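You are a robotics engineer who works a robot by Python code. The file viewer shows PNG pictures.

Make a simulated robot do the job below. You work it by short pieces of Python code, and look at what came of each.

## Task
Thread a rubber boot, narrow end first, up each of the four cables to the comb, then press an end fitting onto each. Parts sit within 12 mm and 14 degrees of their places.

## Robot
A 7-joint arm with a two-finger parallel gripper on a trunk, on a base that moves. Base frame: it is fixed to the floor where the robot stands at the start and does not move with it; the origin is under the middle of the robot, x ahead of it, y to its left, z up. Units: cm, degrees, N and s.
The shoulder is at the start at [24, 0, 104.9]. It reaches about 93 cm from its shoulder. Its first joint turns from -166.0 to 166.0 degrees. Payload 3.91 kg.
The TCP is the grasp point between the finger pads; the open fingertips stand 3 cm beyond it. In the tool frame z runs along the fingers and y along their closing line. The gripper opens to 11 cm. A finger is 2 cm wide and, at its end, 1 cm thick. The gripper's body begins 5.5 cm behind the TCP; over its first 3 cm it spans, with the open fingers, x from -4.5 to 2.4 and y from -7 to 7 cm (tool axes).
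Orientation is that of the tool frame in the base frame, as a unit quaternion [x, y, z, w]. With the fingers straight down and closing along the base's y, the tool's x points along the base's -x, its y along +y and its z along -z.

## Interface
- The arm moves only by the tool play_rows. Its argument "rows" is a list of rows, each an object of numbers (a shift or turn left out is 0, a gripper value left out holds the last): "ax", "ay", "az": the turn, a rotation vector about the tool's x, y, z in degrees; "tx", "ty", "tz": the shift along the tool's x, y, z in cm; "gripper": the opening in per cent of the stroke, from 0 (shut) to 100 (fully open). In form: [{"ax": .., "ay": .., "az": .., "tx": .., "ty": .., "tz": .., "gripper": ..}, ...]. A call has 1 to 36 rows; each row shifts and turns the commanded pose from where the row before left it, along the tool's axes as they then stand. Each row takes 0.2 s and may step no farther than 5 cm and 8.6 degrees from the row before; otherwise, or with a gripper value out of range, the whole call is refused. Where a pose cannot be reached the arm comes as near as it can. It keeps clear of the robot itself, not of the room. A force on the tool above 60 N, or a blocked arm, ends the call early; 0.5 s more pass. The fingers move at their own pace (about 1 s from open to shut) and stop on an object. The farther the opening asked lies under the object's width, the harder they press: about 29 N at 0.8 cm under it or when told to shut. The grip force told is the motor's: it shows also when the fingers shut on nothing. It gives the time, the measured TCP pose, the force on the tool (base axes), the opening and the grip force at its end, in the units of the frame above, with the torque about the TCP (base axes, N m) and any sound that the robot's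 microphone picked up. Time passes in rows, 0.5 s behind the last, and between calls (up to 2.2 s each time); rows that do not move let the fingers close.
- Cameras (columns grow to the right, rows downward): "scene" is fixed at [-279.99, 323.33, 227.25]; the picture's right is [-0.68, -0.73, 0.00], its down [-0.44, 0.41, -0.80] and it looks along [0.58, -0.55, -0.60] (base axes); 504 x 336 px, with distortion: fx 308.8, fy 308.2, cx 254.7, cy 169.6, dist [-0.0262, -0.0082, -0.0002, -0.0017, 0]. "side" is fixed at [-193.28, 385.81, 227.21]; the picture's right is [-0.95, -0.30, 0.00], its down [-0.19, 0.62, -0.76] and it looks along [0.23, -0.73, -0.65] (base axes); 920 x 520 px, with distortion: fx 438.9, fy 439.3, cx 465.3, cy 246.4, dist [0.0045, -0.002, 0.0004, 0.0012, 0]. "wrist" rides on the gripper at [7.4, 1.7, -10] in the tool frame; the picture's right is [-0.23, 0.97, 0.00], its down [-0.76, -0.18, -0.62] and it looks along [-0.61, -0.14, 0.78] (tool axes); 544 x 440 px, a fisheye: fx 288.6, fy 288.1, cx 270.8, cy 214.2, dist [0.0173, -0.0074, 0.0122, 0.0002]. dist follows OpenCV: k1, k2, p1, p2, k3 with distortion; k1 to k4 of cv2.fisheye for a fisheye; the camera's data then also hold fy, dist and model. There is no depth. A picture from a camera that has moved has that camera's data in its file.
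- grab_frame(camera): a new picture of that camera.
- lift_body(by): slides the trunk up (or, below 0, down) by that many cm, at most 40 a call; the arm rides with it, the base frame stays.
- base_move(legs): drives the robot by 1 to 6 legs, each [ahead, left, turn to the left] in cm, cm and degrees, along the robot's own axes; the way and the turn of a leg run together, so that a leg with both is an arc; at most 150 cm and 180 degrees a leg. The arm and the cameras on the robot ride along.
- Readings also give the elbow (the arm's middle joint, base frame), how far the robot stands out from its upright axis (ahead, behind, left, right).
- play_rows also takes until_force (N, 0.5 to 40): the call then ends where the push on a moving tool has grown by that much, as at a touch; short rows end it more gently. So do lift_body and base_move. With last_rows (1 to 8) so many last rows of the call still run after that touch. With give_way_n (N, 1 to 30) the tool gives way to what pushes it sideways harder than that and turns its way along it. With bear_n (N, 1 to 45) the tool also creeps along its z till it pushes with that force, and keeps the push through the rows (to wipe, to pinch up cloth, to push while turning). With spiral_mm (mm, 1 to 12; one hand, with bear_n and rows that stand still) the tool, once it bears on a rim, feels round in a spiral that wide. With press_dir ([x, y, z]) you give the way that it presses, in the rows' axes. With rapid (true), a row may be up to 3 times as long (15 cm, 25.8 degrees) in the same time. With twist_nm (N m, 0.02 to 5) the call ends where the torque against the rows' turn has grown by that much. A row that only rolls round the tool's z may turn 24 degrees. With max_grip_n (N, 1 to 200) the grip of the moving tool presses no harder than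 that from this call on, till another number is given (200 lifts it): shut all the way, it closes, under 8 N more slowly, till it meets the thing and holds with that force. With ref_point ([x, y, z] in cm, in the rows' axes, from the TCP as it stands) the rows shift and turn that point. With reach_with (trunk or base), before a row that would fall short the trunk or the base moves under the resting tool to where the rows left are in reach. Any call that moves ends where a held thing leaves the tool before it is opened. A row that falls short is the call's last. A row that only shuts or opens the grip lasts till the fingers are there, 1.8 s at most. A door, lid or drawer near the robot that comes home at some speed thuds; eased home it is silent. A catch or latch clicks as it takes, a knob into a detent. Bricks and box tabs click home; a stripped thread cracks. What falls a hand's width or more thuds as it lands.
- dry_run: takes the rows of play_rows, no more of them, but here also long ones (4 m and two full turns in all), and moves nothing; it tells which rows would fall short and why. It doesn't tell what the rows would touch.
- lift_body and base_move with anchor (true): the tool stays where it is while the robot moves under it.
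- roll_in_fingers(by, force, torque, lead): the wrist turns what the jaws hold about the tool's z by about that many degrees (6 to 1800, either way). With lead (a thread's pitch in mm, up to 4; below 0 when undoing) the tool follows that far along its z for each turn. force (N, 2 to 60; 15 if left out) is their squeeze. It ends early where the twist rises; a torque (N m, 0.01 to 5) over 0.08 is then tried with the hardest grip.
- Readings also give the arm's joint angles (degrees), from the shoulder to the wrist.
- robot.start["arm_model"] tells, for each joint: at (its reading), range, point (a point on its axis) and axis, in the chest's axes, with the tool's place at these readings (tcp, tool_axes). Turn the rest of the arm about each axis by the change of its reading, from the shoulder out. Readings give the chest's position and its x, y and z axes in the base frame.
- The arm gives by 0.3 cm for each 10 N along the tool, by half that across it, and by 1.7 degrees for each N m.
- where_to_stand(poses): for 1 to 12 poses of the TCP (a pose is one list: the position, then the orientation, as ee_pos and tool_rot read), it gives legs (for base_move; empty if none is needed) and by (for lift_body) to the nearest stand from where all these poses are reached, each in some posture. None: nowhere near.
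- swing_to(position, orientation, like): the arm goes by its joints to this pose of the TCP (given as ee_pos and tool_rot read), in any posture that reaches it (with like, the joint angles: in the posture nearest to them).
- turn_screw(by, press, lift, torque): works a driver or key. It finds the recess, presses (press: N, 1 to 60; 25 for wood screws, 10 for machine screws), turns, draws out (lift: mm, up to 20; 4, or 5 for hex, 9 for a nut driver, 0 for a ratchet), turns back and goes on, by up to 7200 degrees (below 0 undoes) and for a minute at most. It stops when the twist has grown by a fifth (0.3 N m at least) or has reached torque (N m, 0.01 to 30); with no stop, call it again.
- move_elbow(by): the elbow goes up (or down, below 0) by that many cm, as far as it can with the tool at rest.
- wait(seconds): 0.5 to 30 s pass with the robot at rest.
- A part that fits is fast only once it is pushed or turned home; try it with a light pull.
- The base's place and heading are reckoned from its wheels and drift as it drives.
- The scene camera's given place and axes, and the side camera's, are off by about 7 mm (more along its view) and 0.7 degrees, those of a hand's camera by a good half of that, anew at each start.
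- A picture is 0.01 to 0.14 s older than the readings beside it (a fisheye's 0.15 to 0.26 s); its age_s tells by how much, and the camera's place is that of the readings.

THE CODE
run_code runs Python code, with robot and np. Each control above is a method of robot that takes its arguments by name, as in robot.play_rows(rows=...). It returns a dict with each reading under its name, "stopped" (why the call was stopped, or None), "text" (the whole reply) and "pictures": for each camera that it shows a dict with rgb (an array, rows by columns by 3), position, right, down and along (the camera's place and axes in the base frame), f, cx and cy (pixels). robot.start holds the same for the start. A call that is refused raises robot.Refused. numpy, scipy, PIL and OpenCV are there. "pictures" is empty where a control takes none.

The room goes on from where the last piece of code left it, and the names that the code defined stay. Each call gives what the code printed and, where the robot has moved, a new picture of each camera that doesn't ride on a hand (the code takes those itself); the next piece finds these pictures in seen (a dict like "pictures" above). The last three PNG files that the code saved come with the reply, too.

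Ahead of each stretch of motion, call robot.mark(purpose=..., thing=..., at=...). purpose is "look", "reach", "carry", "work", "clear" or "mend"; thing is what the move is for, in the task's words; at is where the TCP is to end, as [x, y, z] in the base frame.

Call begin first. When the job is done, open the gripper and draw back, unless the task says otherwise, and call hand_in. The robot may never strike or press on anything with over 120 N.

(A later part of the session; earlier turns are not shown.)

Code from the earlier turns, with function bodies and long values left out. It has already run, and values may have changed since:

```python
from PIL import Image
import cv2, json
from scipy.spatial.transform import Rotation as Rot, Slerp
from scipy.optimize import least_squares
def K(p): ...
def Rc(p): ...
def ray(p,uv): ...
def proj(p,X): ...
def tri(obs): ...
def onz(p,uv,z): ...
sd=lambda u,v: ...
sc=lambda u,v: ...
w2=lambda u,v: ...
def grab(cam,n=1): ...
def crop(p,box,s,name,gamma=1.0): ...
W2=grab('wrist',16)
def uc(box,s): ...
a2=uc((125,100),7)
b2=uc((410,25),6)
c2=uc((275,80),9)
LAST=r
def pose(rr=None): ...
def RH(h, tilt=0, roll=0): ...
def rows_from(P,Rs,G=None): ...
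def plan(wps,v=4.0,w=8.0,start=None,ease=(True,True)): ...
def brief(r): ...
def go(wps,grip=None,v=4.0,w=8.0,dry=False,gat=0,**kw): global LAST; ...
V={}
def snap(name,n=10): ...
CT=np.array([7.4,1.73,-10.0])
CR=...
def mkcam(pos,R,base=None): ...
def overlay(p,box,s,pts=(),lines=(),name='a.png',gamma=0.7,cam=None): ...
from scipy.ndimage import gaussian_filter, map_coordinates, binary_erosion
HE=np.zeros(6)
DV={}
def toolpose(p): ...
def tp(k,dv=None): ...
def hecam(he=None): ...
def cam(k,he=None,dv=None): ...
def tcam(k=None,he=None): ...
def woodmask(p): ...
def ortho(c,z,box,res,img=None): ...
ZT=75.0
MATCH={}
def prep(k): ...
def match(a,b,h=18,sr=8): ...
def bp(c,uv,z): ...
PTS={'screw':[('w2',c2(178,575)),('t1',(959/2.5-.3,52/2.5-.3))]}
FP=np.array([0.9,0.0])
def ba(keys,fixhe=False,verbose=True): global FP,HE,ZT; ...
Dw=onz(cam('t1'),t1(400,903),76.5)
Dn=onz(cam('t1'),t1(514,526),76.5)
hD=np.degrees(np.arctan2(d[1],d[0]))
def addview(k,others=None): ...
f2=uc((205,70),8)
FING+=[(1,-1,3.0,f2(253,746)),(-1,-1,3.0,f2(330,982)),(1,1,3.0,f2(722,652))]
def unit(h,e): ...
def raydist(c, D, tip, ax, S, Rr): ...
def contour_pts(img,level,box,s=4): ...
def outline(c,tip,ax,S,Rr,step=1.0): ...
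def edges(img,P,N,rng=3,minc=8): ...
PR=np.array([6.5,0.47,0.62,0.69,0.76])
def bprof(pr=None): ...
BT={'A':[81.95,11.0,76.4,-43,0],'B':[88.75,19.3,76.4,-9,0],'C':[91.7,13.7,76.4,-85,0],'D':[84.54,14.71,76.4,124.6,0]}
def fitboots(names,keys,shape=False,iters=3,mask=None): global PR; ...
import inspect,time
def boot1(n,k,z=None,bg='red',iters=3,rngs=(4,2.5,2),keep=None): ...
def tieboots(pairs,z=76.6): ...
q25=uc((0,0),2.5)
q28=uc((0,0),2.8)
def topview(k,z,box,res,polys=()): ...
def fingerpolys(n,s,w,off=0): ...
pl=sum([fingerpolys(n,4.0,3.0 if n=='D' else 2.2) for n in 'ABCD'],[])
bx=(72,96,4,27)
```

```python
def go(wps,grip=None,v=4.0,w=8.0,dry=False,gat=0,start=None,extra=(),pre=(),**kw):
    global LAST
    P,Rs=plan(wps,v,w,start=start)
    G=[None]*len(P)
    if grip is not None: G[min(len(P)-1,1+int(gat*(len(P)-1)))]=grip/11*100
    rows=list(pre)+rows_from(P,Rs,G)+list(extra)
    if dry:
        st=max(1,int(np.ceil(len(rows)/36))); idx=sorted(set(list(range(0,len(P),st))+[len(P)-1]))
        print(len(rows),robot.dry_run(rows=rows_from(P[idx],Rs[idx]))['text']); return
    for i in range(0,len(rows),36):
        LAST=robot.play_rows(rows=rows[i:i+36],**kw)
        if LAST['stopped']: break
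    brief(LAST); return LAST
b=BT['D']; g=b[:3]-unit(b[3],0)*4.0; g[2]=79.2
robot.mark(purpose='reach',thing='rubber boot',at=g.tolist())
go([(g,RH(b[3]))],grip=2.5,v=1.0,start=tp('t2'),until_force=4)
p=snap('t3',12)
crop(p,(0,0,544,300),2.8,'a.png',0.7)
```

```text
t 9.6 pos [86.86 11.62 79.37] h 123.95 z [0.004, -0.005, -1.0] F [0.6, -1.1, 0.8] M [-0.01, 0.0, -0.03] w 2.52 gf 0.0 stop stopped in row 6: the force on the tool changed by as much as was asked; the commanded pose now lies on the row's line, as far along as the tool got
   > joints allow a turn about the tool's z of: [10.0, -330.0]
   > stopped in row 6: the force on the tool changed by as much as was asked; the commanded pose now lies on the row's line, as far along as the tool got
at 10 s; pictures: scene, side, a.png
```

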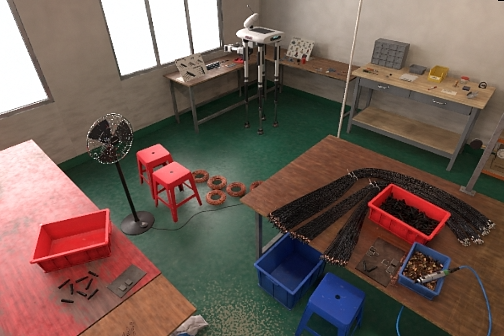

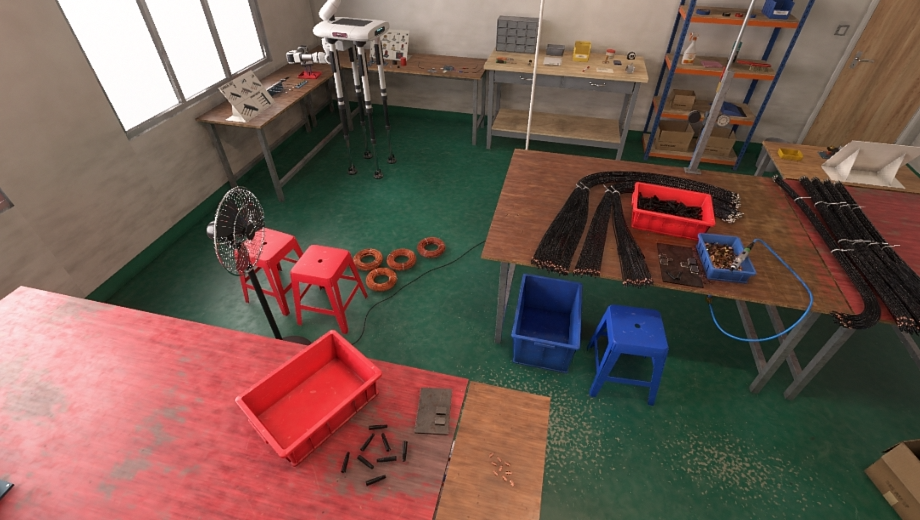

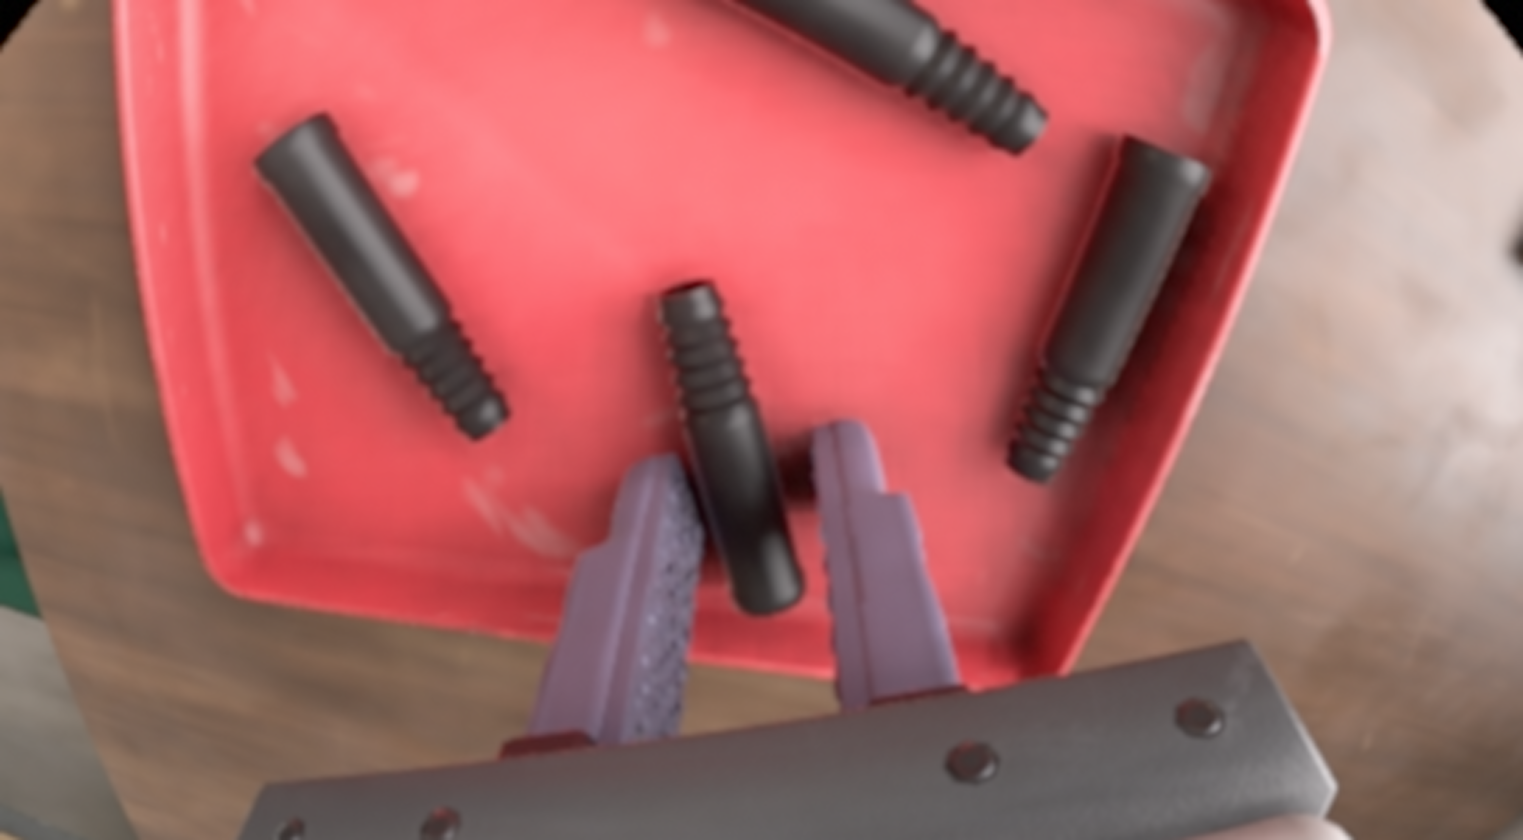

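```python
LAST=robot.play_rows(rows=[{'tz':-0.06,'gripper':0},{'gripper':0},{},{}],max_grip_n=22);brief(LAST)
p=snap('t4',12)
for k in('t3',): addview(k)
tieboots([(n,'t3') for n in 'ABCD'],z=77.0)
ba(['w2','t1','t2','t3'])
for n,o in PTS.items(): print(n,tri([(cam(k),uv) for k,uv in o]))
Image.fromarray(np.hstack([crop(V[k],(205,85,335,235),6,None,0.7) for k in('t3','t4')])).save('a.png')
```

```text
t 11.2 pos [86.84 11.61 79.38] h 123.79 z [0.004, -0.005, -1.0] F [-0.2, -0.4, -0.3] M [0.03, 0.0, -0.01] w 1.36 gf 21.5 stop None
   > mean force: [-0.3, 0.08, 0.32]
   > joints allow a turn about the tool's z of: [10.0, -330.0]
{'w2': 3, 't1': 3, 't2': 5}
A t3 [ 81.7   11.42  76.82 -42.53   0.  ] 0.36
B t3 [88.35 19.72 76.89 -8.77  0.  ] 0.48
C t3 [ 91.46  14.21  76.86 -82.81   0.  ] 0.32
D t3 [ 84.32  15.13  76.96 123.72   0.  ] 0.43
HE [ 0.33  0.15 -0.61  0.22 -0.05 -0.45] ZT 75.87 FP [0.98 0.07] sd [0.06 0.03 0.08 0.1  0.11 0.13 0.1  0.02 0.02]
rms [1.65, 0.43, 0.47, 0.75]
w2 [ 0.    0.02  0.02  0.08 -0.08 -0.07]
t1 [-0.02  0.07 -0.1   0.12 -0.04 -0.21]
t2 [-0.07  0.01  0.08 -0.05  0.2   0.53]
t3 [ 0.08 -0.1   0.01 -0.04 -0.   -0.19]
screw (array([80.69, 29.99, 76.72]), [array([-0., -0.]), array([0.1, 0. ])])
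A0 (array([81.78, 11.38, 76.89]), [array([-0. , -0.1]), array([0.3, 0.2]), array([0. , 0.3]), array([-0.3, -0.2])])
A1 (array([77.07, 15.78, 76.92]), [array([-0., -0.]), array([0.1, 0. ]), array([-0.4,  0.3]), array([ 0.3, -0.5])])
B0 (array([88.52, 19.6 , 76.77]), [array([ 0. , -0.1]), array([-0.1,  0.2]), array([-0.2, -0.5]), array([0.2, 0.5])])
B1 (array([82.13, 20.6 , 76.76]), [array([-0.1, -0. ]), array([0.1, 0. ])])
C0 (array([91.56, 14.08, 76.8 ]), [array([-0., -0.]), array([-0.2,  0.3]), array([ 0.3, -0.4]), array([-0.2, -0.2])])
C1 (array([90.8 , 20.51, 76.83]), [array([-0. , -0.1]), array([-0. ,  0.2]), array([ 0.1, -0.7]), array([0.2, 0.7])])
D0 (array([84.43, 14.98, 76.84]), [array([ 0.1, -0.1]), array([-0. ,  0.2]), array([-0.3, -0. ]), array([0.1, 0.3])])
D1 (array([87.95,  9.74, 77.08]), [array([-0.2,  0.1]), array([0.1, 0.2]), array([ 0.2, -0.4]), array([-0.2, -0.4])])
at 11 s; pictures: scene, side, a.png
```

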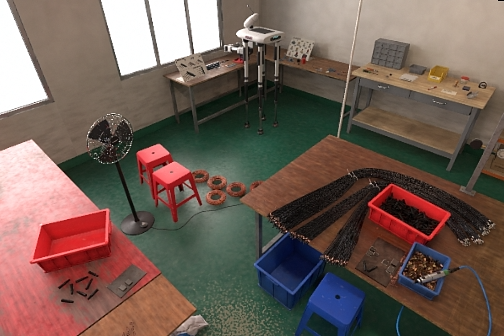

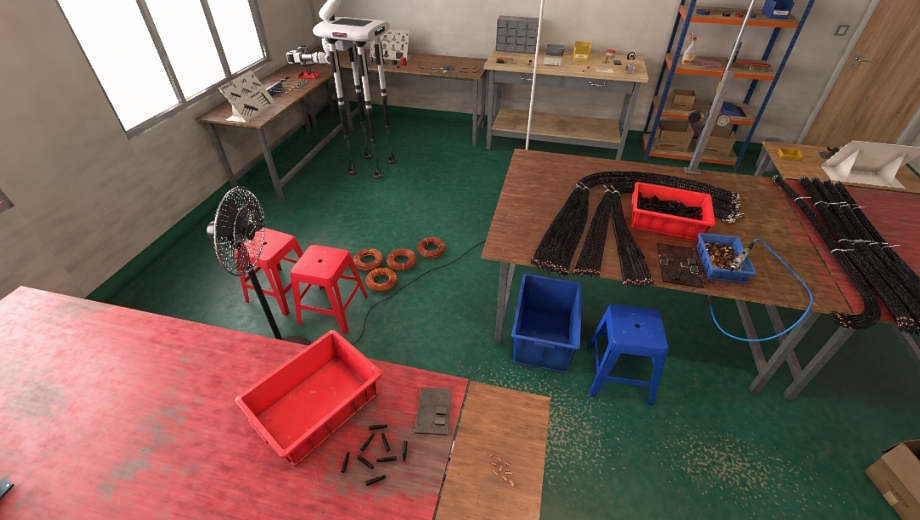

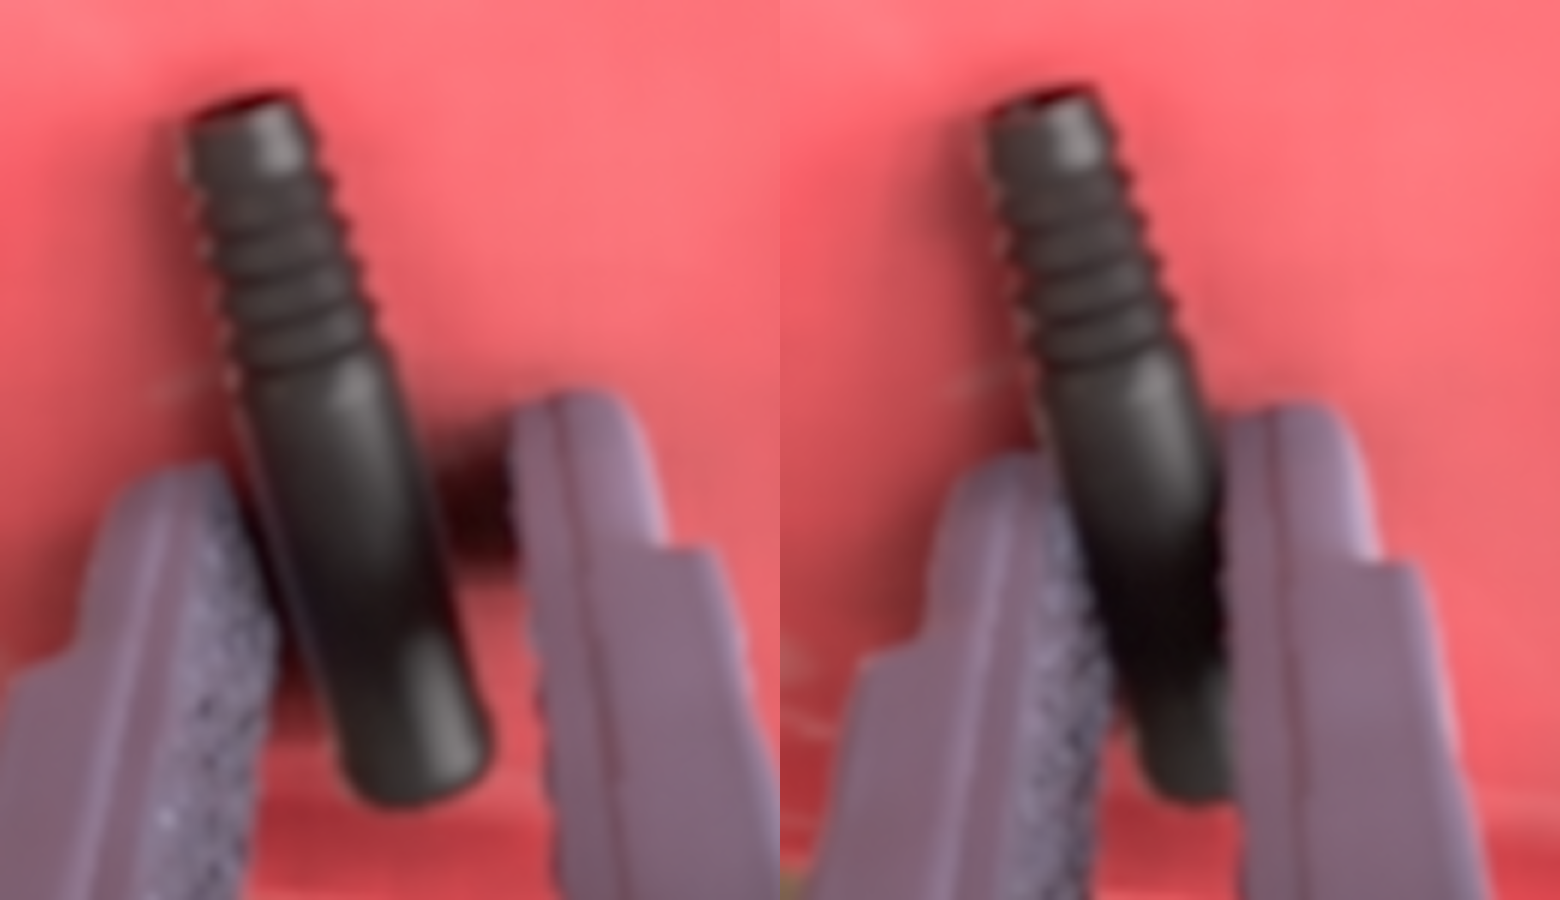

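```python
AM=robot.start['arm_model']; CH=np.array([29.98,38.37,104.95])
def fk(q,chest=None,pts=False):
    R=Rot.identity(); t=np.zeros(3); J=[]
    for i in range(7):
        a=np.array(AM['axis'][i]);pt=np.array(AM['point'][i]); Ri=Rot.from_rotvec(a/np.linalg.norm(a)*(q[i]-AM['at'][i]),degrees=True)
        J.append(t+R.apply(pt)); t=t+R.apply(pt-Ri.apply(pt)); R=R*Ri
    c=CH if chest is None else chest
    if pts: return np.array(J)+c
    return c+t+R.apply(AM['tcp']),R*Rot.from_matrix(np.array(AM['tool_axes']).T)
V['w2']['q']=AM['at']
def comp(A,B): return A[0]+A[1].apply(B[0]),A[1]*B[1]
def rel(A,B): return A[1].inv().apply(np.array(B[0])-A[0]),A[1].inv()*B[1]
g2=Dn-(Dn-Dw)/np.linalg.norm(Dn-Dw)*4
c0=(V['w2']['tcp'],V['w2']['R']); c1=(np.array([81,17,92.]),RH(152)); c2_=comp(c1,rel((V['t1']['tcp'],V['t1']['R']),([g2[0],g2[1],83.5],RH(hD))))
c3=comp(c2_,rel(tp('t2',np.array([0,-.06,.07,-.06,.17,.39])),(g,RH(123.7))))
for k,c in zip(['w2','t1','t2','t3'],[c0,c1,c2_,c3]):
    f=lambda A:np.r_[A[0]-c[0],(A[1]*c[1].inv()).as_rotvec(degrees=True)]
    print(k,c[0],'\n  read',f(V[k]['tp']),'\n  BA  ',f(tp(k)),'\n  fk  ',f(fk(V[k]['q'])))
print(V['t3']['q'],V['t4']['q'])
```

```text
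w2 [ 70.75  28.76 103.91] 
  read [-0.01 -0.01  0.02 -0.01  0.02  0.03] 
  BA   [-0.    0.01  0.04  0.07 -0.06 -0.03] 
  fk   [-0.04  0.07  0.13 -0.03  0.09  0.14]
t1 [81. 17. 92.] 
  read [-0.05 -0.09  0.16  0.16  0.27  0.31] 
  BA   [-0.07 -0.02  0.06  0.29  0.23  0.11] 
  fk   [-0.08 -0.05  0.2   0.03  0.23  0.39]
t2 [86.86 11.44 83.36] 
  read [-0.08  0.09  0.01  0.    0.15 -0.29] 
  BA   [-0.15  0.1   0.09 -0.05  0.36  0.24] 
  fk   [-0.07  0.03  0.08 -0.12  0.1  -0.18]
t3 [86.85 11.54 79.12] 
  read [-0.02  0.16  0.23 -0.32  0.06  0.28] 
  BA   [ 0.06  0.06  0.24 -0.35  0.06  0.09] 
  fk   [-0.01  0.12  0.32 -0.29  0.08  0.27]
[-17.6, 87.9, 95.3, 94.5, 92.7, 84.6, 159.0] [-17.6, 87.9, 95.3, 94.5, 92.7, 84.6, 159.0]
at 11 s; pictures: none, as the robot has not moved
```

```python
b,uv,e=boot1('D','t4',77.0); t,R=tp('t4'); print('in tool',R.inv().apply(b[:3]-t),R.inv().apply(unit(b[3],0)),e)
robot.mark(purpose='carry',thing='rubber boot',at=[63,71,83.5])
go([([86.7,12.2,84],RH(126)),([81,38,91],RH(225))])
p=snap('c1',12); print(LAST['joint angles'],LAST['elbow'])
crop(p,(0,0,544,300),2.8,'a.png',0.7)
```

```text
in tool [ 4.26 -0.03  2.39] [ 1.   -0.   -0.01] 0.4813380567406443
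t 14.9 pos [81.08 37.87 91.26] h -135.33 z [-0.004, 0.005, -1.0] F [0.4, -0.3, -0.1] M [0.01, 0.0, 0.01] w 1.36 gf 21.4 stop None
   > joints allow a turn about the tool's z of: [100.0, -250.0]
[-60.5, 98.7, 84.1, 121.0, 79.5, 90.9, 74.2] [60.56, 67.59, 110.59]
at 15 s; pictures: scene, side, a.png
```

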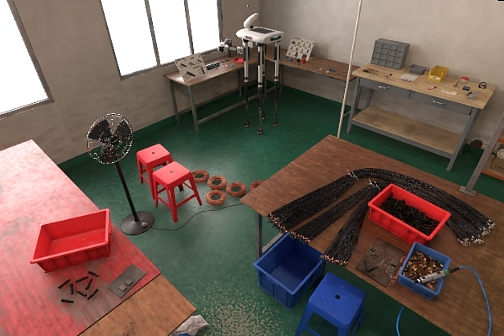

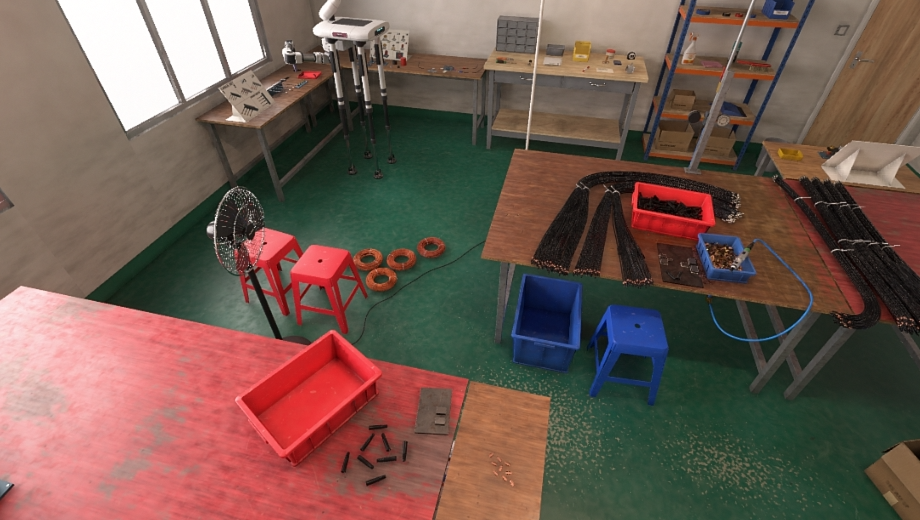

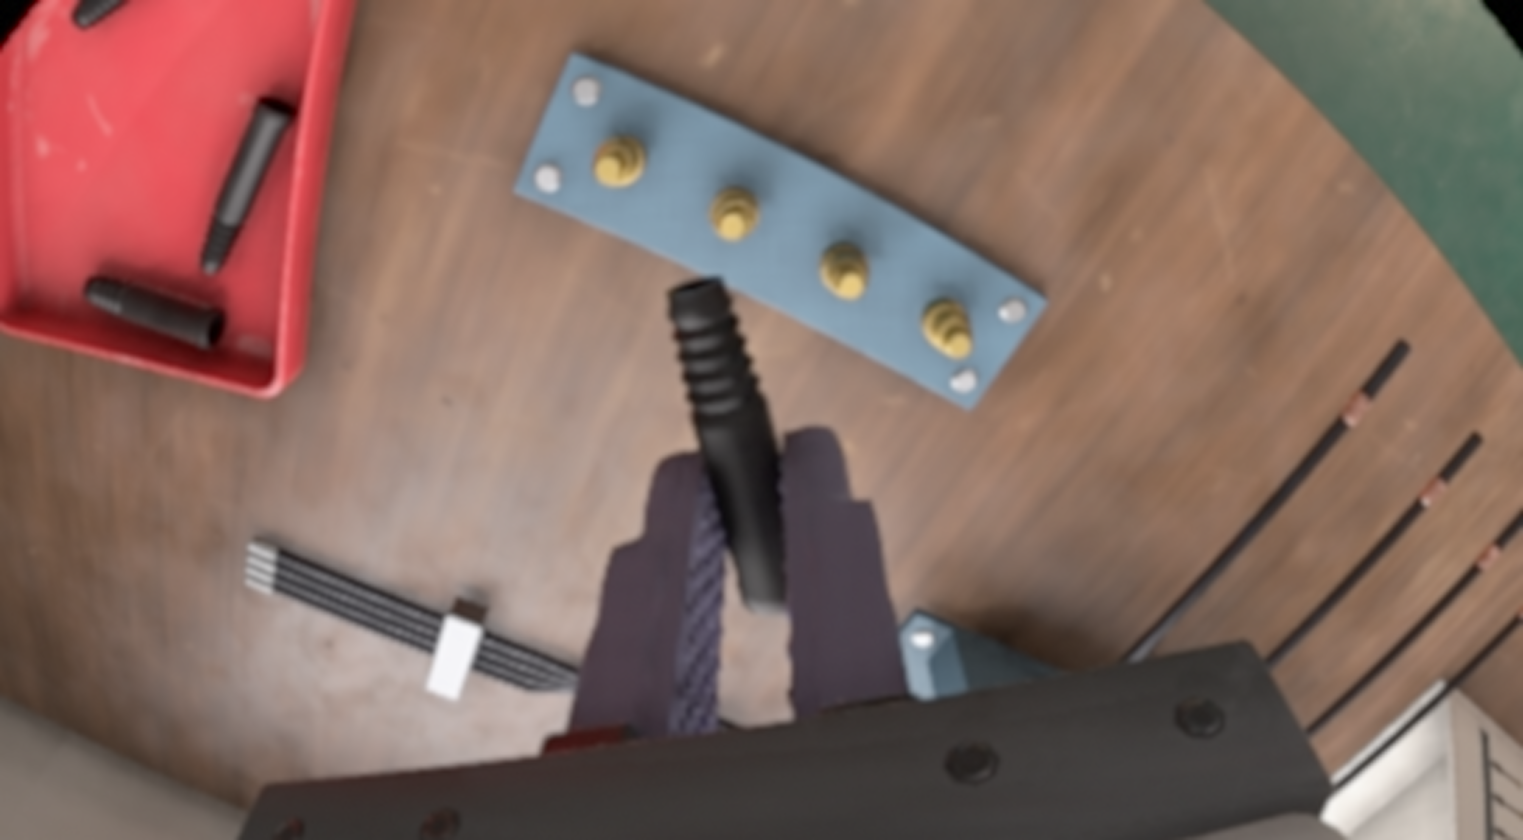

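```python
go([([74,59,89.5],RH(298))])
p=snap('c2',12); print(LAST['joint angles'],LAST['elbow'])
crop(p,(0,0,544,440),2.5,'a.png',0.7)
```

```text
t 17.6 pos [73.85 59.1  89.29] h -61.69 z [0.004, 0.002, -1.0] F [-0.1, 0.2, 0.9] M [-0.02, 0.01, 0.01] w 1.36 gf 21.3 stop None
   > joints allow a turn about the tool's z of: [140.0, -170.0]
[-94.3, 99.5, 87.1, 124.2, 80.6, 87.0, 31.8] [40.92, 74.18, 110.71]
at 18 s; pictures: scene, side, a.png
```

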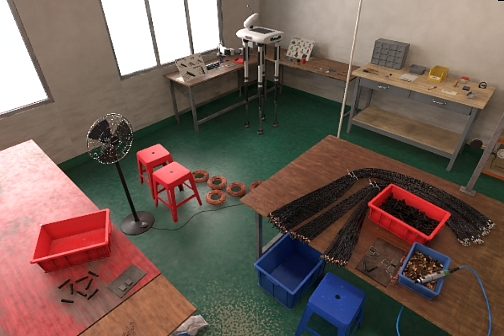

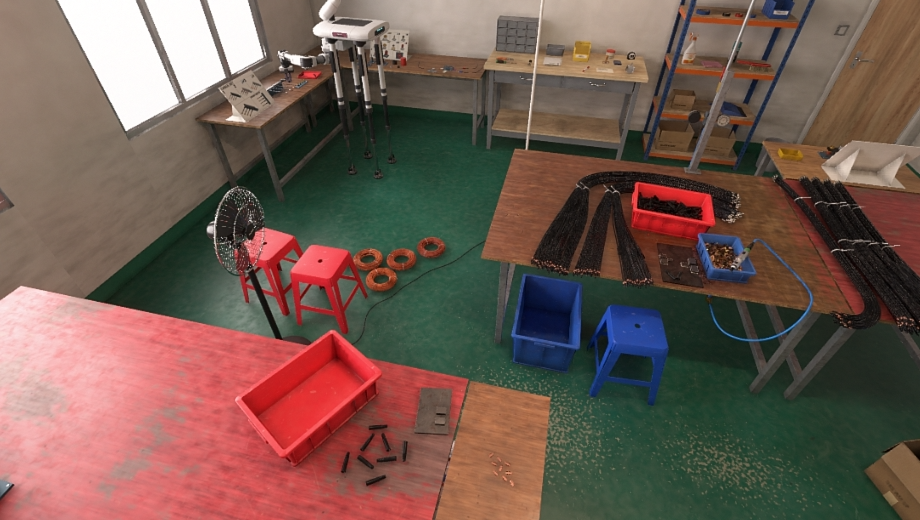

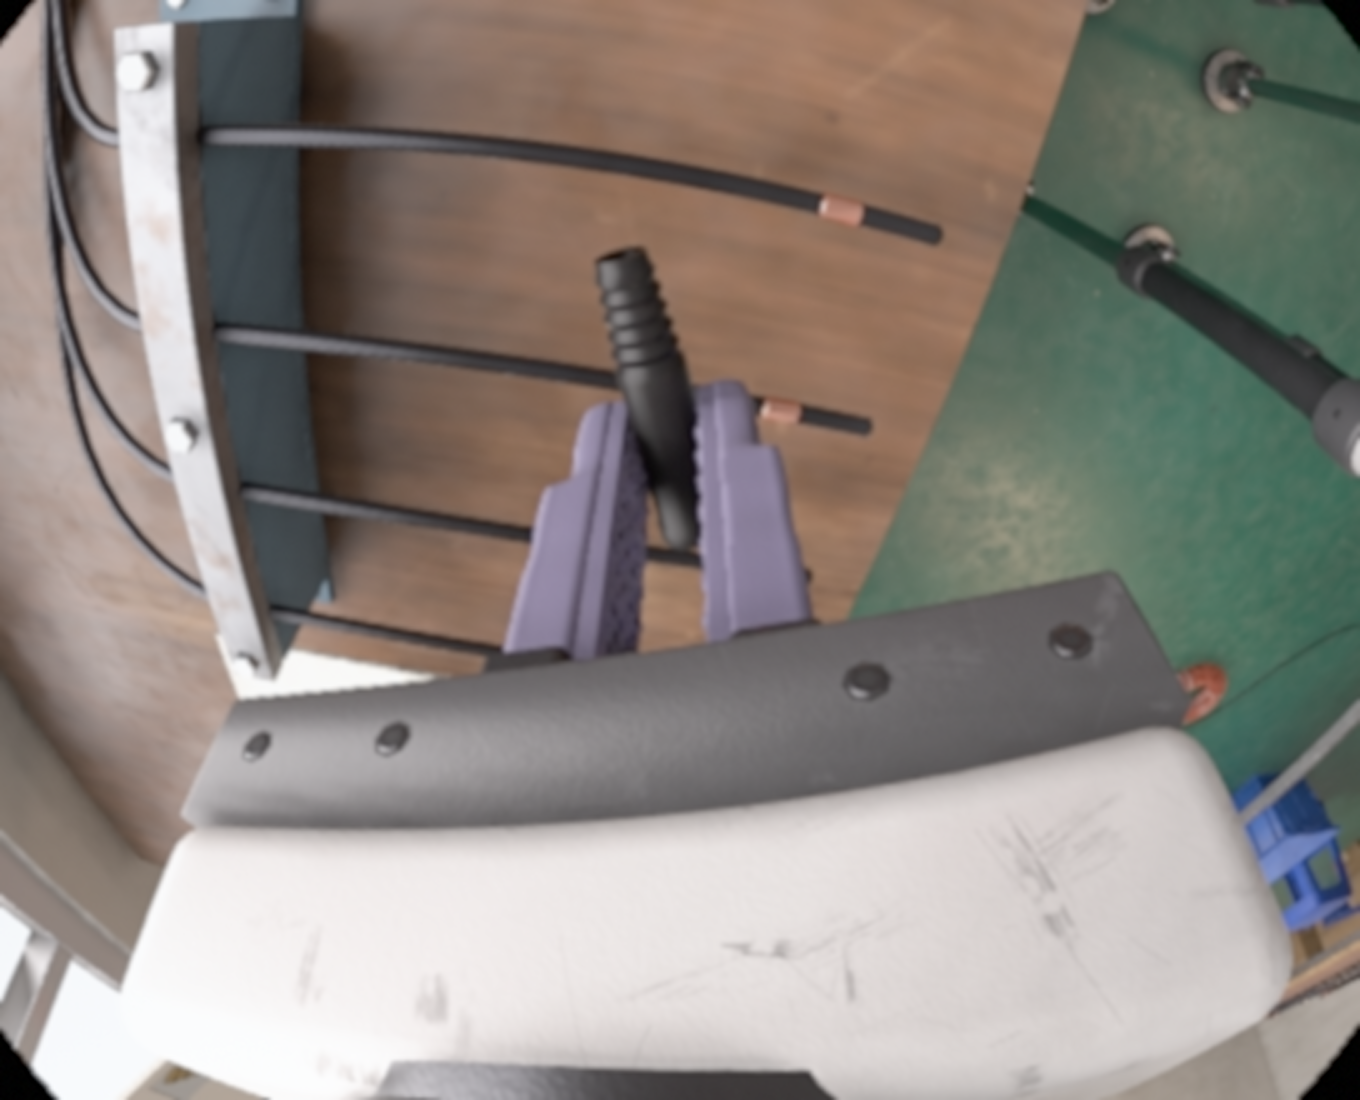

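```python
SIGP=np.array([.08,.08,.08,.15,.15,.3])
def ba(keys,fixhe=False,verbose=True):
    global HE,ZT,FP,BAS
    def unpack(x):
        dv={k:x[9+6*i:15+6*i] for i,k in enumerate(keys)}
        return (HE,ZT,FP,dv) if fixhe else (x[:6],x[6],x[7:9],dv)
    MM={ab:m for ab,m in MATCH.items() if ab[0] in keys or ab[1] in keys}
    PP={n:o for n,o in PTS.items() if len(o)>1 and any(k in keys for k,_ in o)}
    allk=set(keys)|{k for ab in MM for k in ab}|{k for o in PP.values() for k,_ in o}
    I=mkcam(np.zeros(3),Rot.identity())
    RM={ab:(ray(I,m[0]),ray(I,m[1]),m[2]) for ab,m in MM.items()}
    RP={n:[(k,ray(I,uv)) for k,uv in o] for n,o in PP.items()}
    cache={}
    def res(x,parts=False):
        he,zt,fp,dv=unpack(x); C={};KY={}
        for k in allk:
            d=dv.get(k,DV.get(k,np.zeros(6))); key=(k,he.tobytes(),d.tobytes()); KY[k]=hash(key)
            if key not in cache:
                t,R=tp(k,d); ct,cr=hecam(he); cache[key]=(t+R.apply(ct),(R*cr).as_matrix())
            C[k]=cache[key]
        r0=[x[:3]/0.4,x[3:6]/0.3,[(x[6]-76.0)/0.15,(x[7]-0.98)/0.1,x[8]/0.15]]+[d/SIGP for d in dv.values()]
        r1=[]
        for (a,b),(da,db,Wt) in RM.items():
            key=(KY[a],KY[b],zt)
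            if key not in cache:
                X=[]
                for k,d in((a,da),(b,db)):
                    o,M=C[k]; d=d@M.T; X.append(o[:2]+d[:,:2]*((zt-o[2])/d[:,2])[:,None])
                e=np.einsum('nij,nj->ni',Wt,X[0]-X[1]); e=e/(1+(e**2).sum(1,keepdims=True)/4)**0.35
                cache[key]=e.ravel()*0.6
            r1.append(cache[key])
        r2=[]
        for n,o in RP.items():
            key=(n,)+tuple(KY[k] for k,_ in o)
            if key not in cache:
                A=np.zeros((3,3));b=np.zeros(3);L=[]
                for k,d in o:
                    d=C[k][1]@d;M=np.eye(3)-np.outer(d,d);A+=M;b+=M@C[k][0];L.append((M,C[k][0]))
                X=np.linalg.solve(A,b)
                e=np.array([M@(X-c)/np.linalg.norm(X-c)*288/0.3 for M,c in L]); e=e/(1+(e**2).sum(1,keepdims=True)/6)**0.3
                cache[key]=e.ravel()
            r2.append(cache[key])
        r3=[]
        if not fixhe:
            key=(he.tobytes(),fp.tobytes())
            if key not in cache: cache[key]=((proj(tcam(he=he),[[sx*fp[0],sy*(w/2+fp[1]),3] for sx,sy,w,uv in FING])-np.array([f[3] for f in FING]))/0.6).ravel()
            r3=[cache[key]]
        if parts: return [np.concatenate(q) if len(q) else np.zeros(1) for q in (r0,r1,r2,r3)]
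        return np.concatenate(r0+r1+r2+r3)
    x0=np.r_[HE,ZT,FP,np.concatenate([DV.get(k,np.zeros(6)) for k in keys])]
    s=least_squares(res,x0,max_nfev=12); BAS=s
    HE,ZT,FP,dv=unpack(s.x); DV.update(dv)
    if verbose:
        sd=np.sqrt(np.diag(np.linalg.inv(s.jac.T@s.jac)))
        if not fixhe: print('HE',HE,'ZT %.2f'%ZT,'FP',FP,'sd',sd[:9])
        print('rms',[round(float(np.sqrt((q**2).mean())),2) for q in res(s.x,True)])
        for k in keys[-7:]: print(k,DV[k])
        print('last sd',sd[-6:])
def blob(k,uv,rad,kind):
    im=V[k]['rgb'].astype(float); f=im.mean(2) if kind=='w' else im[...,0]
    if kind=='s': f=im[...,0]
    uv=np.array(uv,float); g=np.arange(-rad,rad+.01,.25); U,W_=np.meshgrid(g,g); r=np.hypot(U,W_)
    for _ in range(8):
        v=map_coordinates(f,[W_+uv[1],U+uv[0]],order=1,mode='nearest')
        bg=np.median(v[(r>rad*.85)&(r<=rad)]); fg=np.median(v[r<rad*.35])
        w=np.clip((v-bg)/(fg-bg)-0.3,0,0.4)*(r<=rad)
        uv=uv+[(w*U).sum()/w.sum(),(w*W_).sum()/w.sum()]
    return uv
def setpt(n,k,uv): PTS[n]=[q for q in PTS.get(n,[]) if q[0]!=k]+[(k,np.array(uv,float))]
for n,a,b in [('sa',(129,407),(586,91)),('screw',(178,575),(547,179)),('sc',(1067,187),(1012,311)),('sd',(1086,361),(963,381))]:
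    setpt(n,'w2',blob('w2',c2(*a),4.3,'s')); setpt(n,'c1',blob('c1',q28(*b),6.5,'s'))
setpt('screw','t1',blob('t1',q25(959,52),7,'s'))
for n,o in {'b1':[('w2',b2(361,257)),('c1',q28(1355,409)),('c2',q25(841,210))],'b2':[('w2',b2(572,235)),('c1',q28(1433,491)),('c2',q25(781,412))],'b3':[('w2',b2(757,218)),('c1',q28(1489,558))]}.items():
    for k,uv in o: setpt(n,k,uv)
for n in 'ABC':
    a,b=[tri([(cam(k),uv) for k,uv in PTS[n+j]])[0] for j in '01']; d=a-b
    BT[n]=np.r_[a[:2],76.9,np.degrees(np.arctan2(d[1],d[0])),0]
tieboots([('B','c1'),('C','c1')],z=76.9)
addview('c1');addview('c2')
KS=['w2','t1','t2','t3','c1','c2']; ba(KS)
def P3(n): return tri([(cam(k),uv) for k,uv in PTS[n]])[0]
for n,o in PTS.items(): 
    X,e=tri([(cam(k),uv) for k,uv in o]); print(n,X,np.abs(e).max())
print('tip1',tri([(cam('w2'),b2(352,128)),(cam('c1'),q28(1405,344)),(cam('c2'),q25(940,236))]))
print('tip2',tri([(cam('w2'),b2(570,109)),(cam('c1'),q28(1478,436)),(cam('c2'),q25(871,427))]))
for a,b in [((343,930),(203,135)),((522,882),(218,334)),((685,842),(244,491))]: print('root',tri([(cam('w2'),b2(*a)),(cam('c2'),q25(*b))]))
```

```text
B c1 [88.67 19.95 76.89 -7.26  0.  ] 0.26
C c1 [ 91.71  14.39  76.89 -83.49   0.  ] 0.43
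{'w2': 53, 't1': 20, 't2': 0, 't3': 0}
{'w2': 1, 't1': 0, 't2': 0, 't3': 0, 'c1': 0}
HE [ 0.49  0.2  -0.81  0.42 -0.12 -0.55] ZT 76.09 FP [1.   0.13] sd [0.05 0.04 0.06 0.1  0.11 0.12 0.09 0.02 0.02]
rms [1.2, 0.38, 0.73, 0.65]
w2 [0.   0.09 0.05 0.05 0.14 0.24]
t1 [-0.    0.12 -0.07  0.07 -0.02  0.17]
t2 [-0.08  0.03  0.12  0.04  0.11  1.19]
t3 [ 0.06 -0.1   0.05  0.    0.05  0.03]
c1 [-0.11 -0.22 -0.15  0.08 -0.3  -0.26]
c2 [ 0.13  0.09 -0.03  0.04 -0.07 -0.07]
last sd [0.07 0.07 0.08 0.15 0.15 0.26]
screw [80.5  30.   77.04] 1.1
A0 [81.71 11.45 77.16] 0.3
A1 [76.97 15.82 77.2 ] 0.2
B0 [88.33 19.74 77.17] 0.7
B1 [81.91 20.7  77.3 ] 0.7
C0 [91.29 14.34 77.36] 0.3
C1 [90.56 20.66 77.26] 0.7
D0 [84.32 15.09 77.11] 0.3
D1 [87.9   9.85 77.32] 0.3
sa [77.68 29.73 76.61] 1.1
sc [76.71 45.4  75.42] 0.9
sd [79.86 45.72 75.29] 0.8
b1 [70.95 54.3  81.53] 0.6
b2 [70.43 60.47 81.5 ] 0.3
b3 [69.93 66.71 81.47] 0.2
tip1 (array([68.14, 54.02, 81.51]), [array([-0.5,  0.1]), array([0.5, 0.1]), array([-0.3,  0.3])])
tip2 (array([67.62, 60.18, 81.47]), [array([-0.4,  0.2]), array([ 0.5, -0.3]), array([-0.5,  0.3])])
root (array([87.89, 55.53, 82.38]), [array([0. , 0.2]), array([0.4, 0. ])])
root (array([87.45, 61.57, 82.25]), [array([-0.1,  0.5]), array([1. , 0.2])])
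root (array([86.56, 66.95, 82.85]), [array([-0.3,  0.7]), array([1.3, 0.6])])
at 18 s; pictures: none, as the robot has not moved
```

```python
rr=robot.grab_frame(camera='wrist'); print({k:v for k,v in rr.items() if k!='pictures'})
p=snap('c2b',12); print(p['position'],V['c2']['position'],p['age_s'],V['c2']['age_s'])
for (x,y) in [(336,84),(55,28),(312,165),(490,32)]:
    a=[V[k]['rgb'][y-20:y+20,x-25:x+25].mean(2).astype(np.float32) for k in('c2','c2b')]
    print(cv2.findTransformECC(a[0],a[1],np.eye(2,3,dtype=np.float32),cv2.MOTION_TRANSLATION)[1][:,2])
Image.fromarray(np.vstack([crop(V[k],(280,50,420,110),8,None,0.7) for k in('c2','c2b')])).save('a.png')
```

```text
{'stopped': None, 'text': 'taken', 'taken': ''}
[75.66 51.9  99.31] [75.66 51.9  99.31] 0.207 0.207
[0. 0.]
[0. 0.]
[-0. -0.]
[-0.01 -0.01]
at 18 s; pictures: a.png
```

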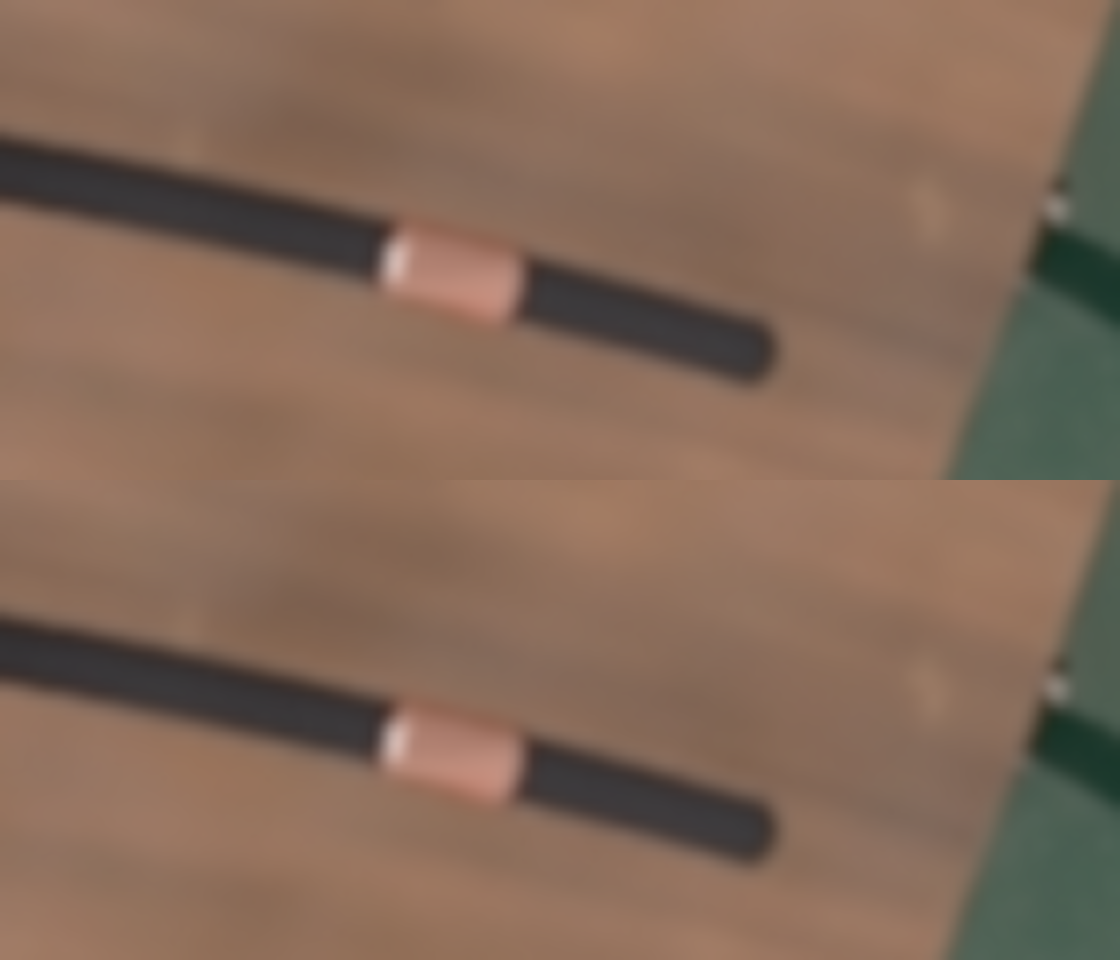

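```python
LAST=robot.wait(seconds=0.5); brief(LAST); print(LAST['joint angles'])
p=snap('c2b',12); print(p['position'],V['c2']['position'],p['age_s'],V['c2']['age_s'])
for (x,y) in [(336,84),(55,28),(490,32)]:
    a=[V[k]['rgb'][y-20:y+20,x-25:x+25].mean(2).astype(np.float32) for k in('c2','c2b')]
    print(cv2.findTransformECC(a[0],a[1],np.eye(2,3,dtype=np.float32),cv2.MOTION_TRANSLATION)[1][:,2])
```

```text
t 18.1 pos [73.94 59.05 89.29] h -61.85 z [0.004, -0.0, -1.0] F [0.2, 0.6, -0.6] M [0.02, 0.02, 0.02] w 1.36 gf 21.2 stop None
   > mean force: [0.47, -0.05, 0.09]
[-94.2, 99.5, 87.0, 124.2, 80.6, 87.0, 31.8]
[75.82 51.79 99.32] [75.66 51.9  99.31] 0.218 0.207
[-0.1  -0.49]
[-0.1  -0.37]
[ 0.43 -0.18]
at 18 s; pictures: scene, side
```

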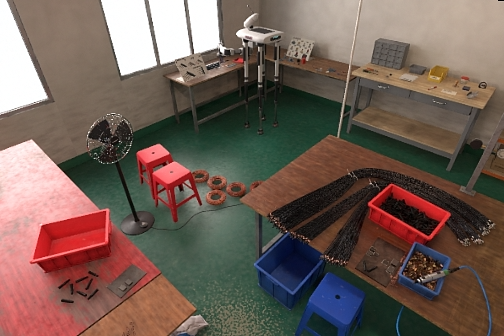

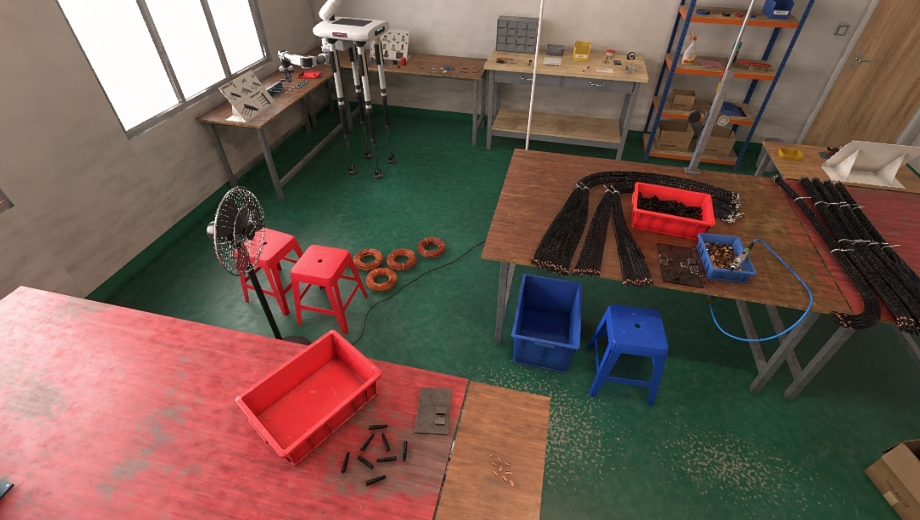

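```python
def setK(fs,dx,dy):
    for p in list(V.values())+[W2]: p['f']=288.6*fs;p['fy']=288.1*fs;p['cx']=270.8+dx;p['cy']=214.2+dy
t0=time.time()
for a in [(1,0,0),(0.99,0,0),(1.01,0,0),(1,2,0),(1,-2,0),(1,0,2),(1,0,-2),(1,0,0)]:
    setK(*a); ba(KS,verbose=False); print(a,round(BAS.cost,1),HE,round(ZT,2),DV['t2'],DV['c1'])
print(time.time()-t0)
```

```text
(1, 0, 0) 98.3 [ 0.49  0.2  -0.81  0.42 -0.12 -0.55] 76.09 [-0.08  0.03  0.12  0.04  0.11  1.19] [-0.11 -0.22 -0.15  0.08 -0.3  -0.26]
(0.99, 0, 0) 100.2 [ 0.37  0.18 -0.59  0.45 -0.24 -0.52] 76.02 [-0.07 -0.    0.16  0.03  0.11  1.15] [-0.1  -0.2  -0.16  0.12 -0.29 -0.23]
(1.01, 0, 0) 104.3 [ 0.61  0.23 -1.03  0.41 -0.01 -0.59] 76.15 [-0.09  0.05  0.09  0.05  0.11  1.23] [-0.12 -0.24 -0.15  0.04 -0.31 -0.3 ]
(1, 2, 0) 100.7 [ 0.48  0.23 -0.81  0.18 -0.18 -0.71] 76.09 [-0.08  0.02  0.12  0.03  0.11  1.19] [-0.12 -0.22 -0.15  0.09 -0.29 -0.23]
(1, -2, 0) 97.8 [ 0.5   0.18 -0.82  0.67 -0.06 -0.4 ] 76.09 [-0.08  0.03  0.12  0.05  0.11  1.19] [-0.1  -0.22 -0.16  0.07 -0.3  -0.28]
(1, 0, 2) 95.0 [ 0.45  0.2  -0.83  0.5  -0.36 -0.55] 76.06 [-0.09  0.02  0.12  0.03  0.14  1.17] [-0.09 -0.21 -0.14  0.08 -0.28 -0.22]
(1, 0, -2) 103.9 [ 0.53  0.21 -0.8   0.34  0.12 -0.56] 76.12 [-0.07  0.03  0.13  0.05  0.08  1.21] [-0.13 -0.23 -0.16  0.08 -0.32 -0.29]
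(1, 0, 0) 98.3 [ 0.49  0.2  -0.81  0.42 -0.12 -0.55] 76.09 [-0.08  0.03  0.12  0.04  0.11  1.19] [-0.11 -0.22 -0.15  0.08 -0.3  -0.26]
3.3946964740753174
at 18 s; pictures: none, as the robot has not moved
```

```python
del V['c2b']
robot.mark(purpose='carry',thing='rubber boot',at=[61.6,72.2,83.8])
go([([64,66.5,87.5],RH(352))],extra=[{}])
p=snap('c3',12); print(LAST['joint angles'],LAST['elbow'])
crop(p,(0,0,544,300),2.8,'a.png',0.7)
```

```text
t 20.3 pos [63.95 66.56 87.64] h -8.02 z [0.0, -0.0, -1.0] F [1.5, 0.9, 0.2] M [0.0, 0.0, 0.0] w 1.36 gf 21.6 stop None
   > joints allow a turn about the tool's z of: [180.0, -150.0]
[-114.9, 100.3, 89.3, 129.6, 81.5, 83.9, -6.4] [28.38, 72.09, 111.42]
at 20 s; pictures: scene, side, a.png
```

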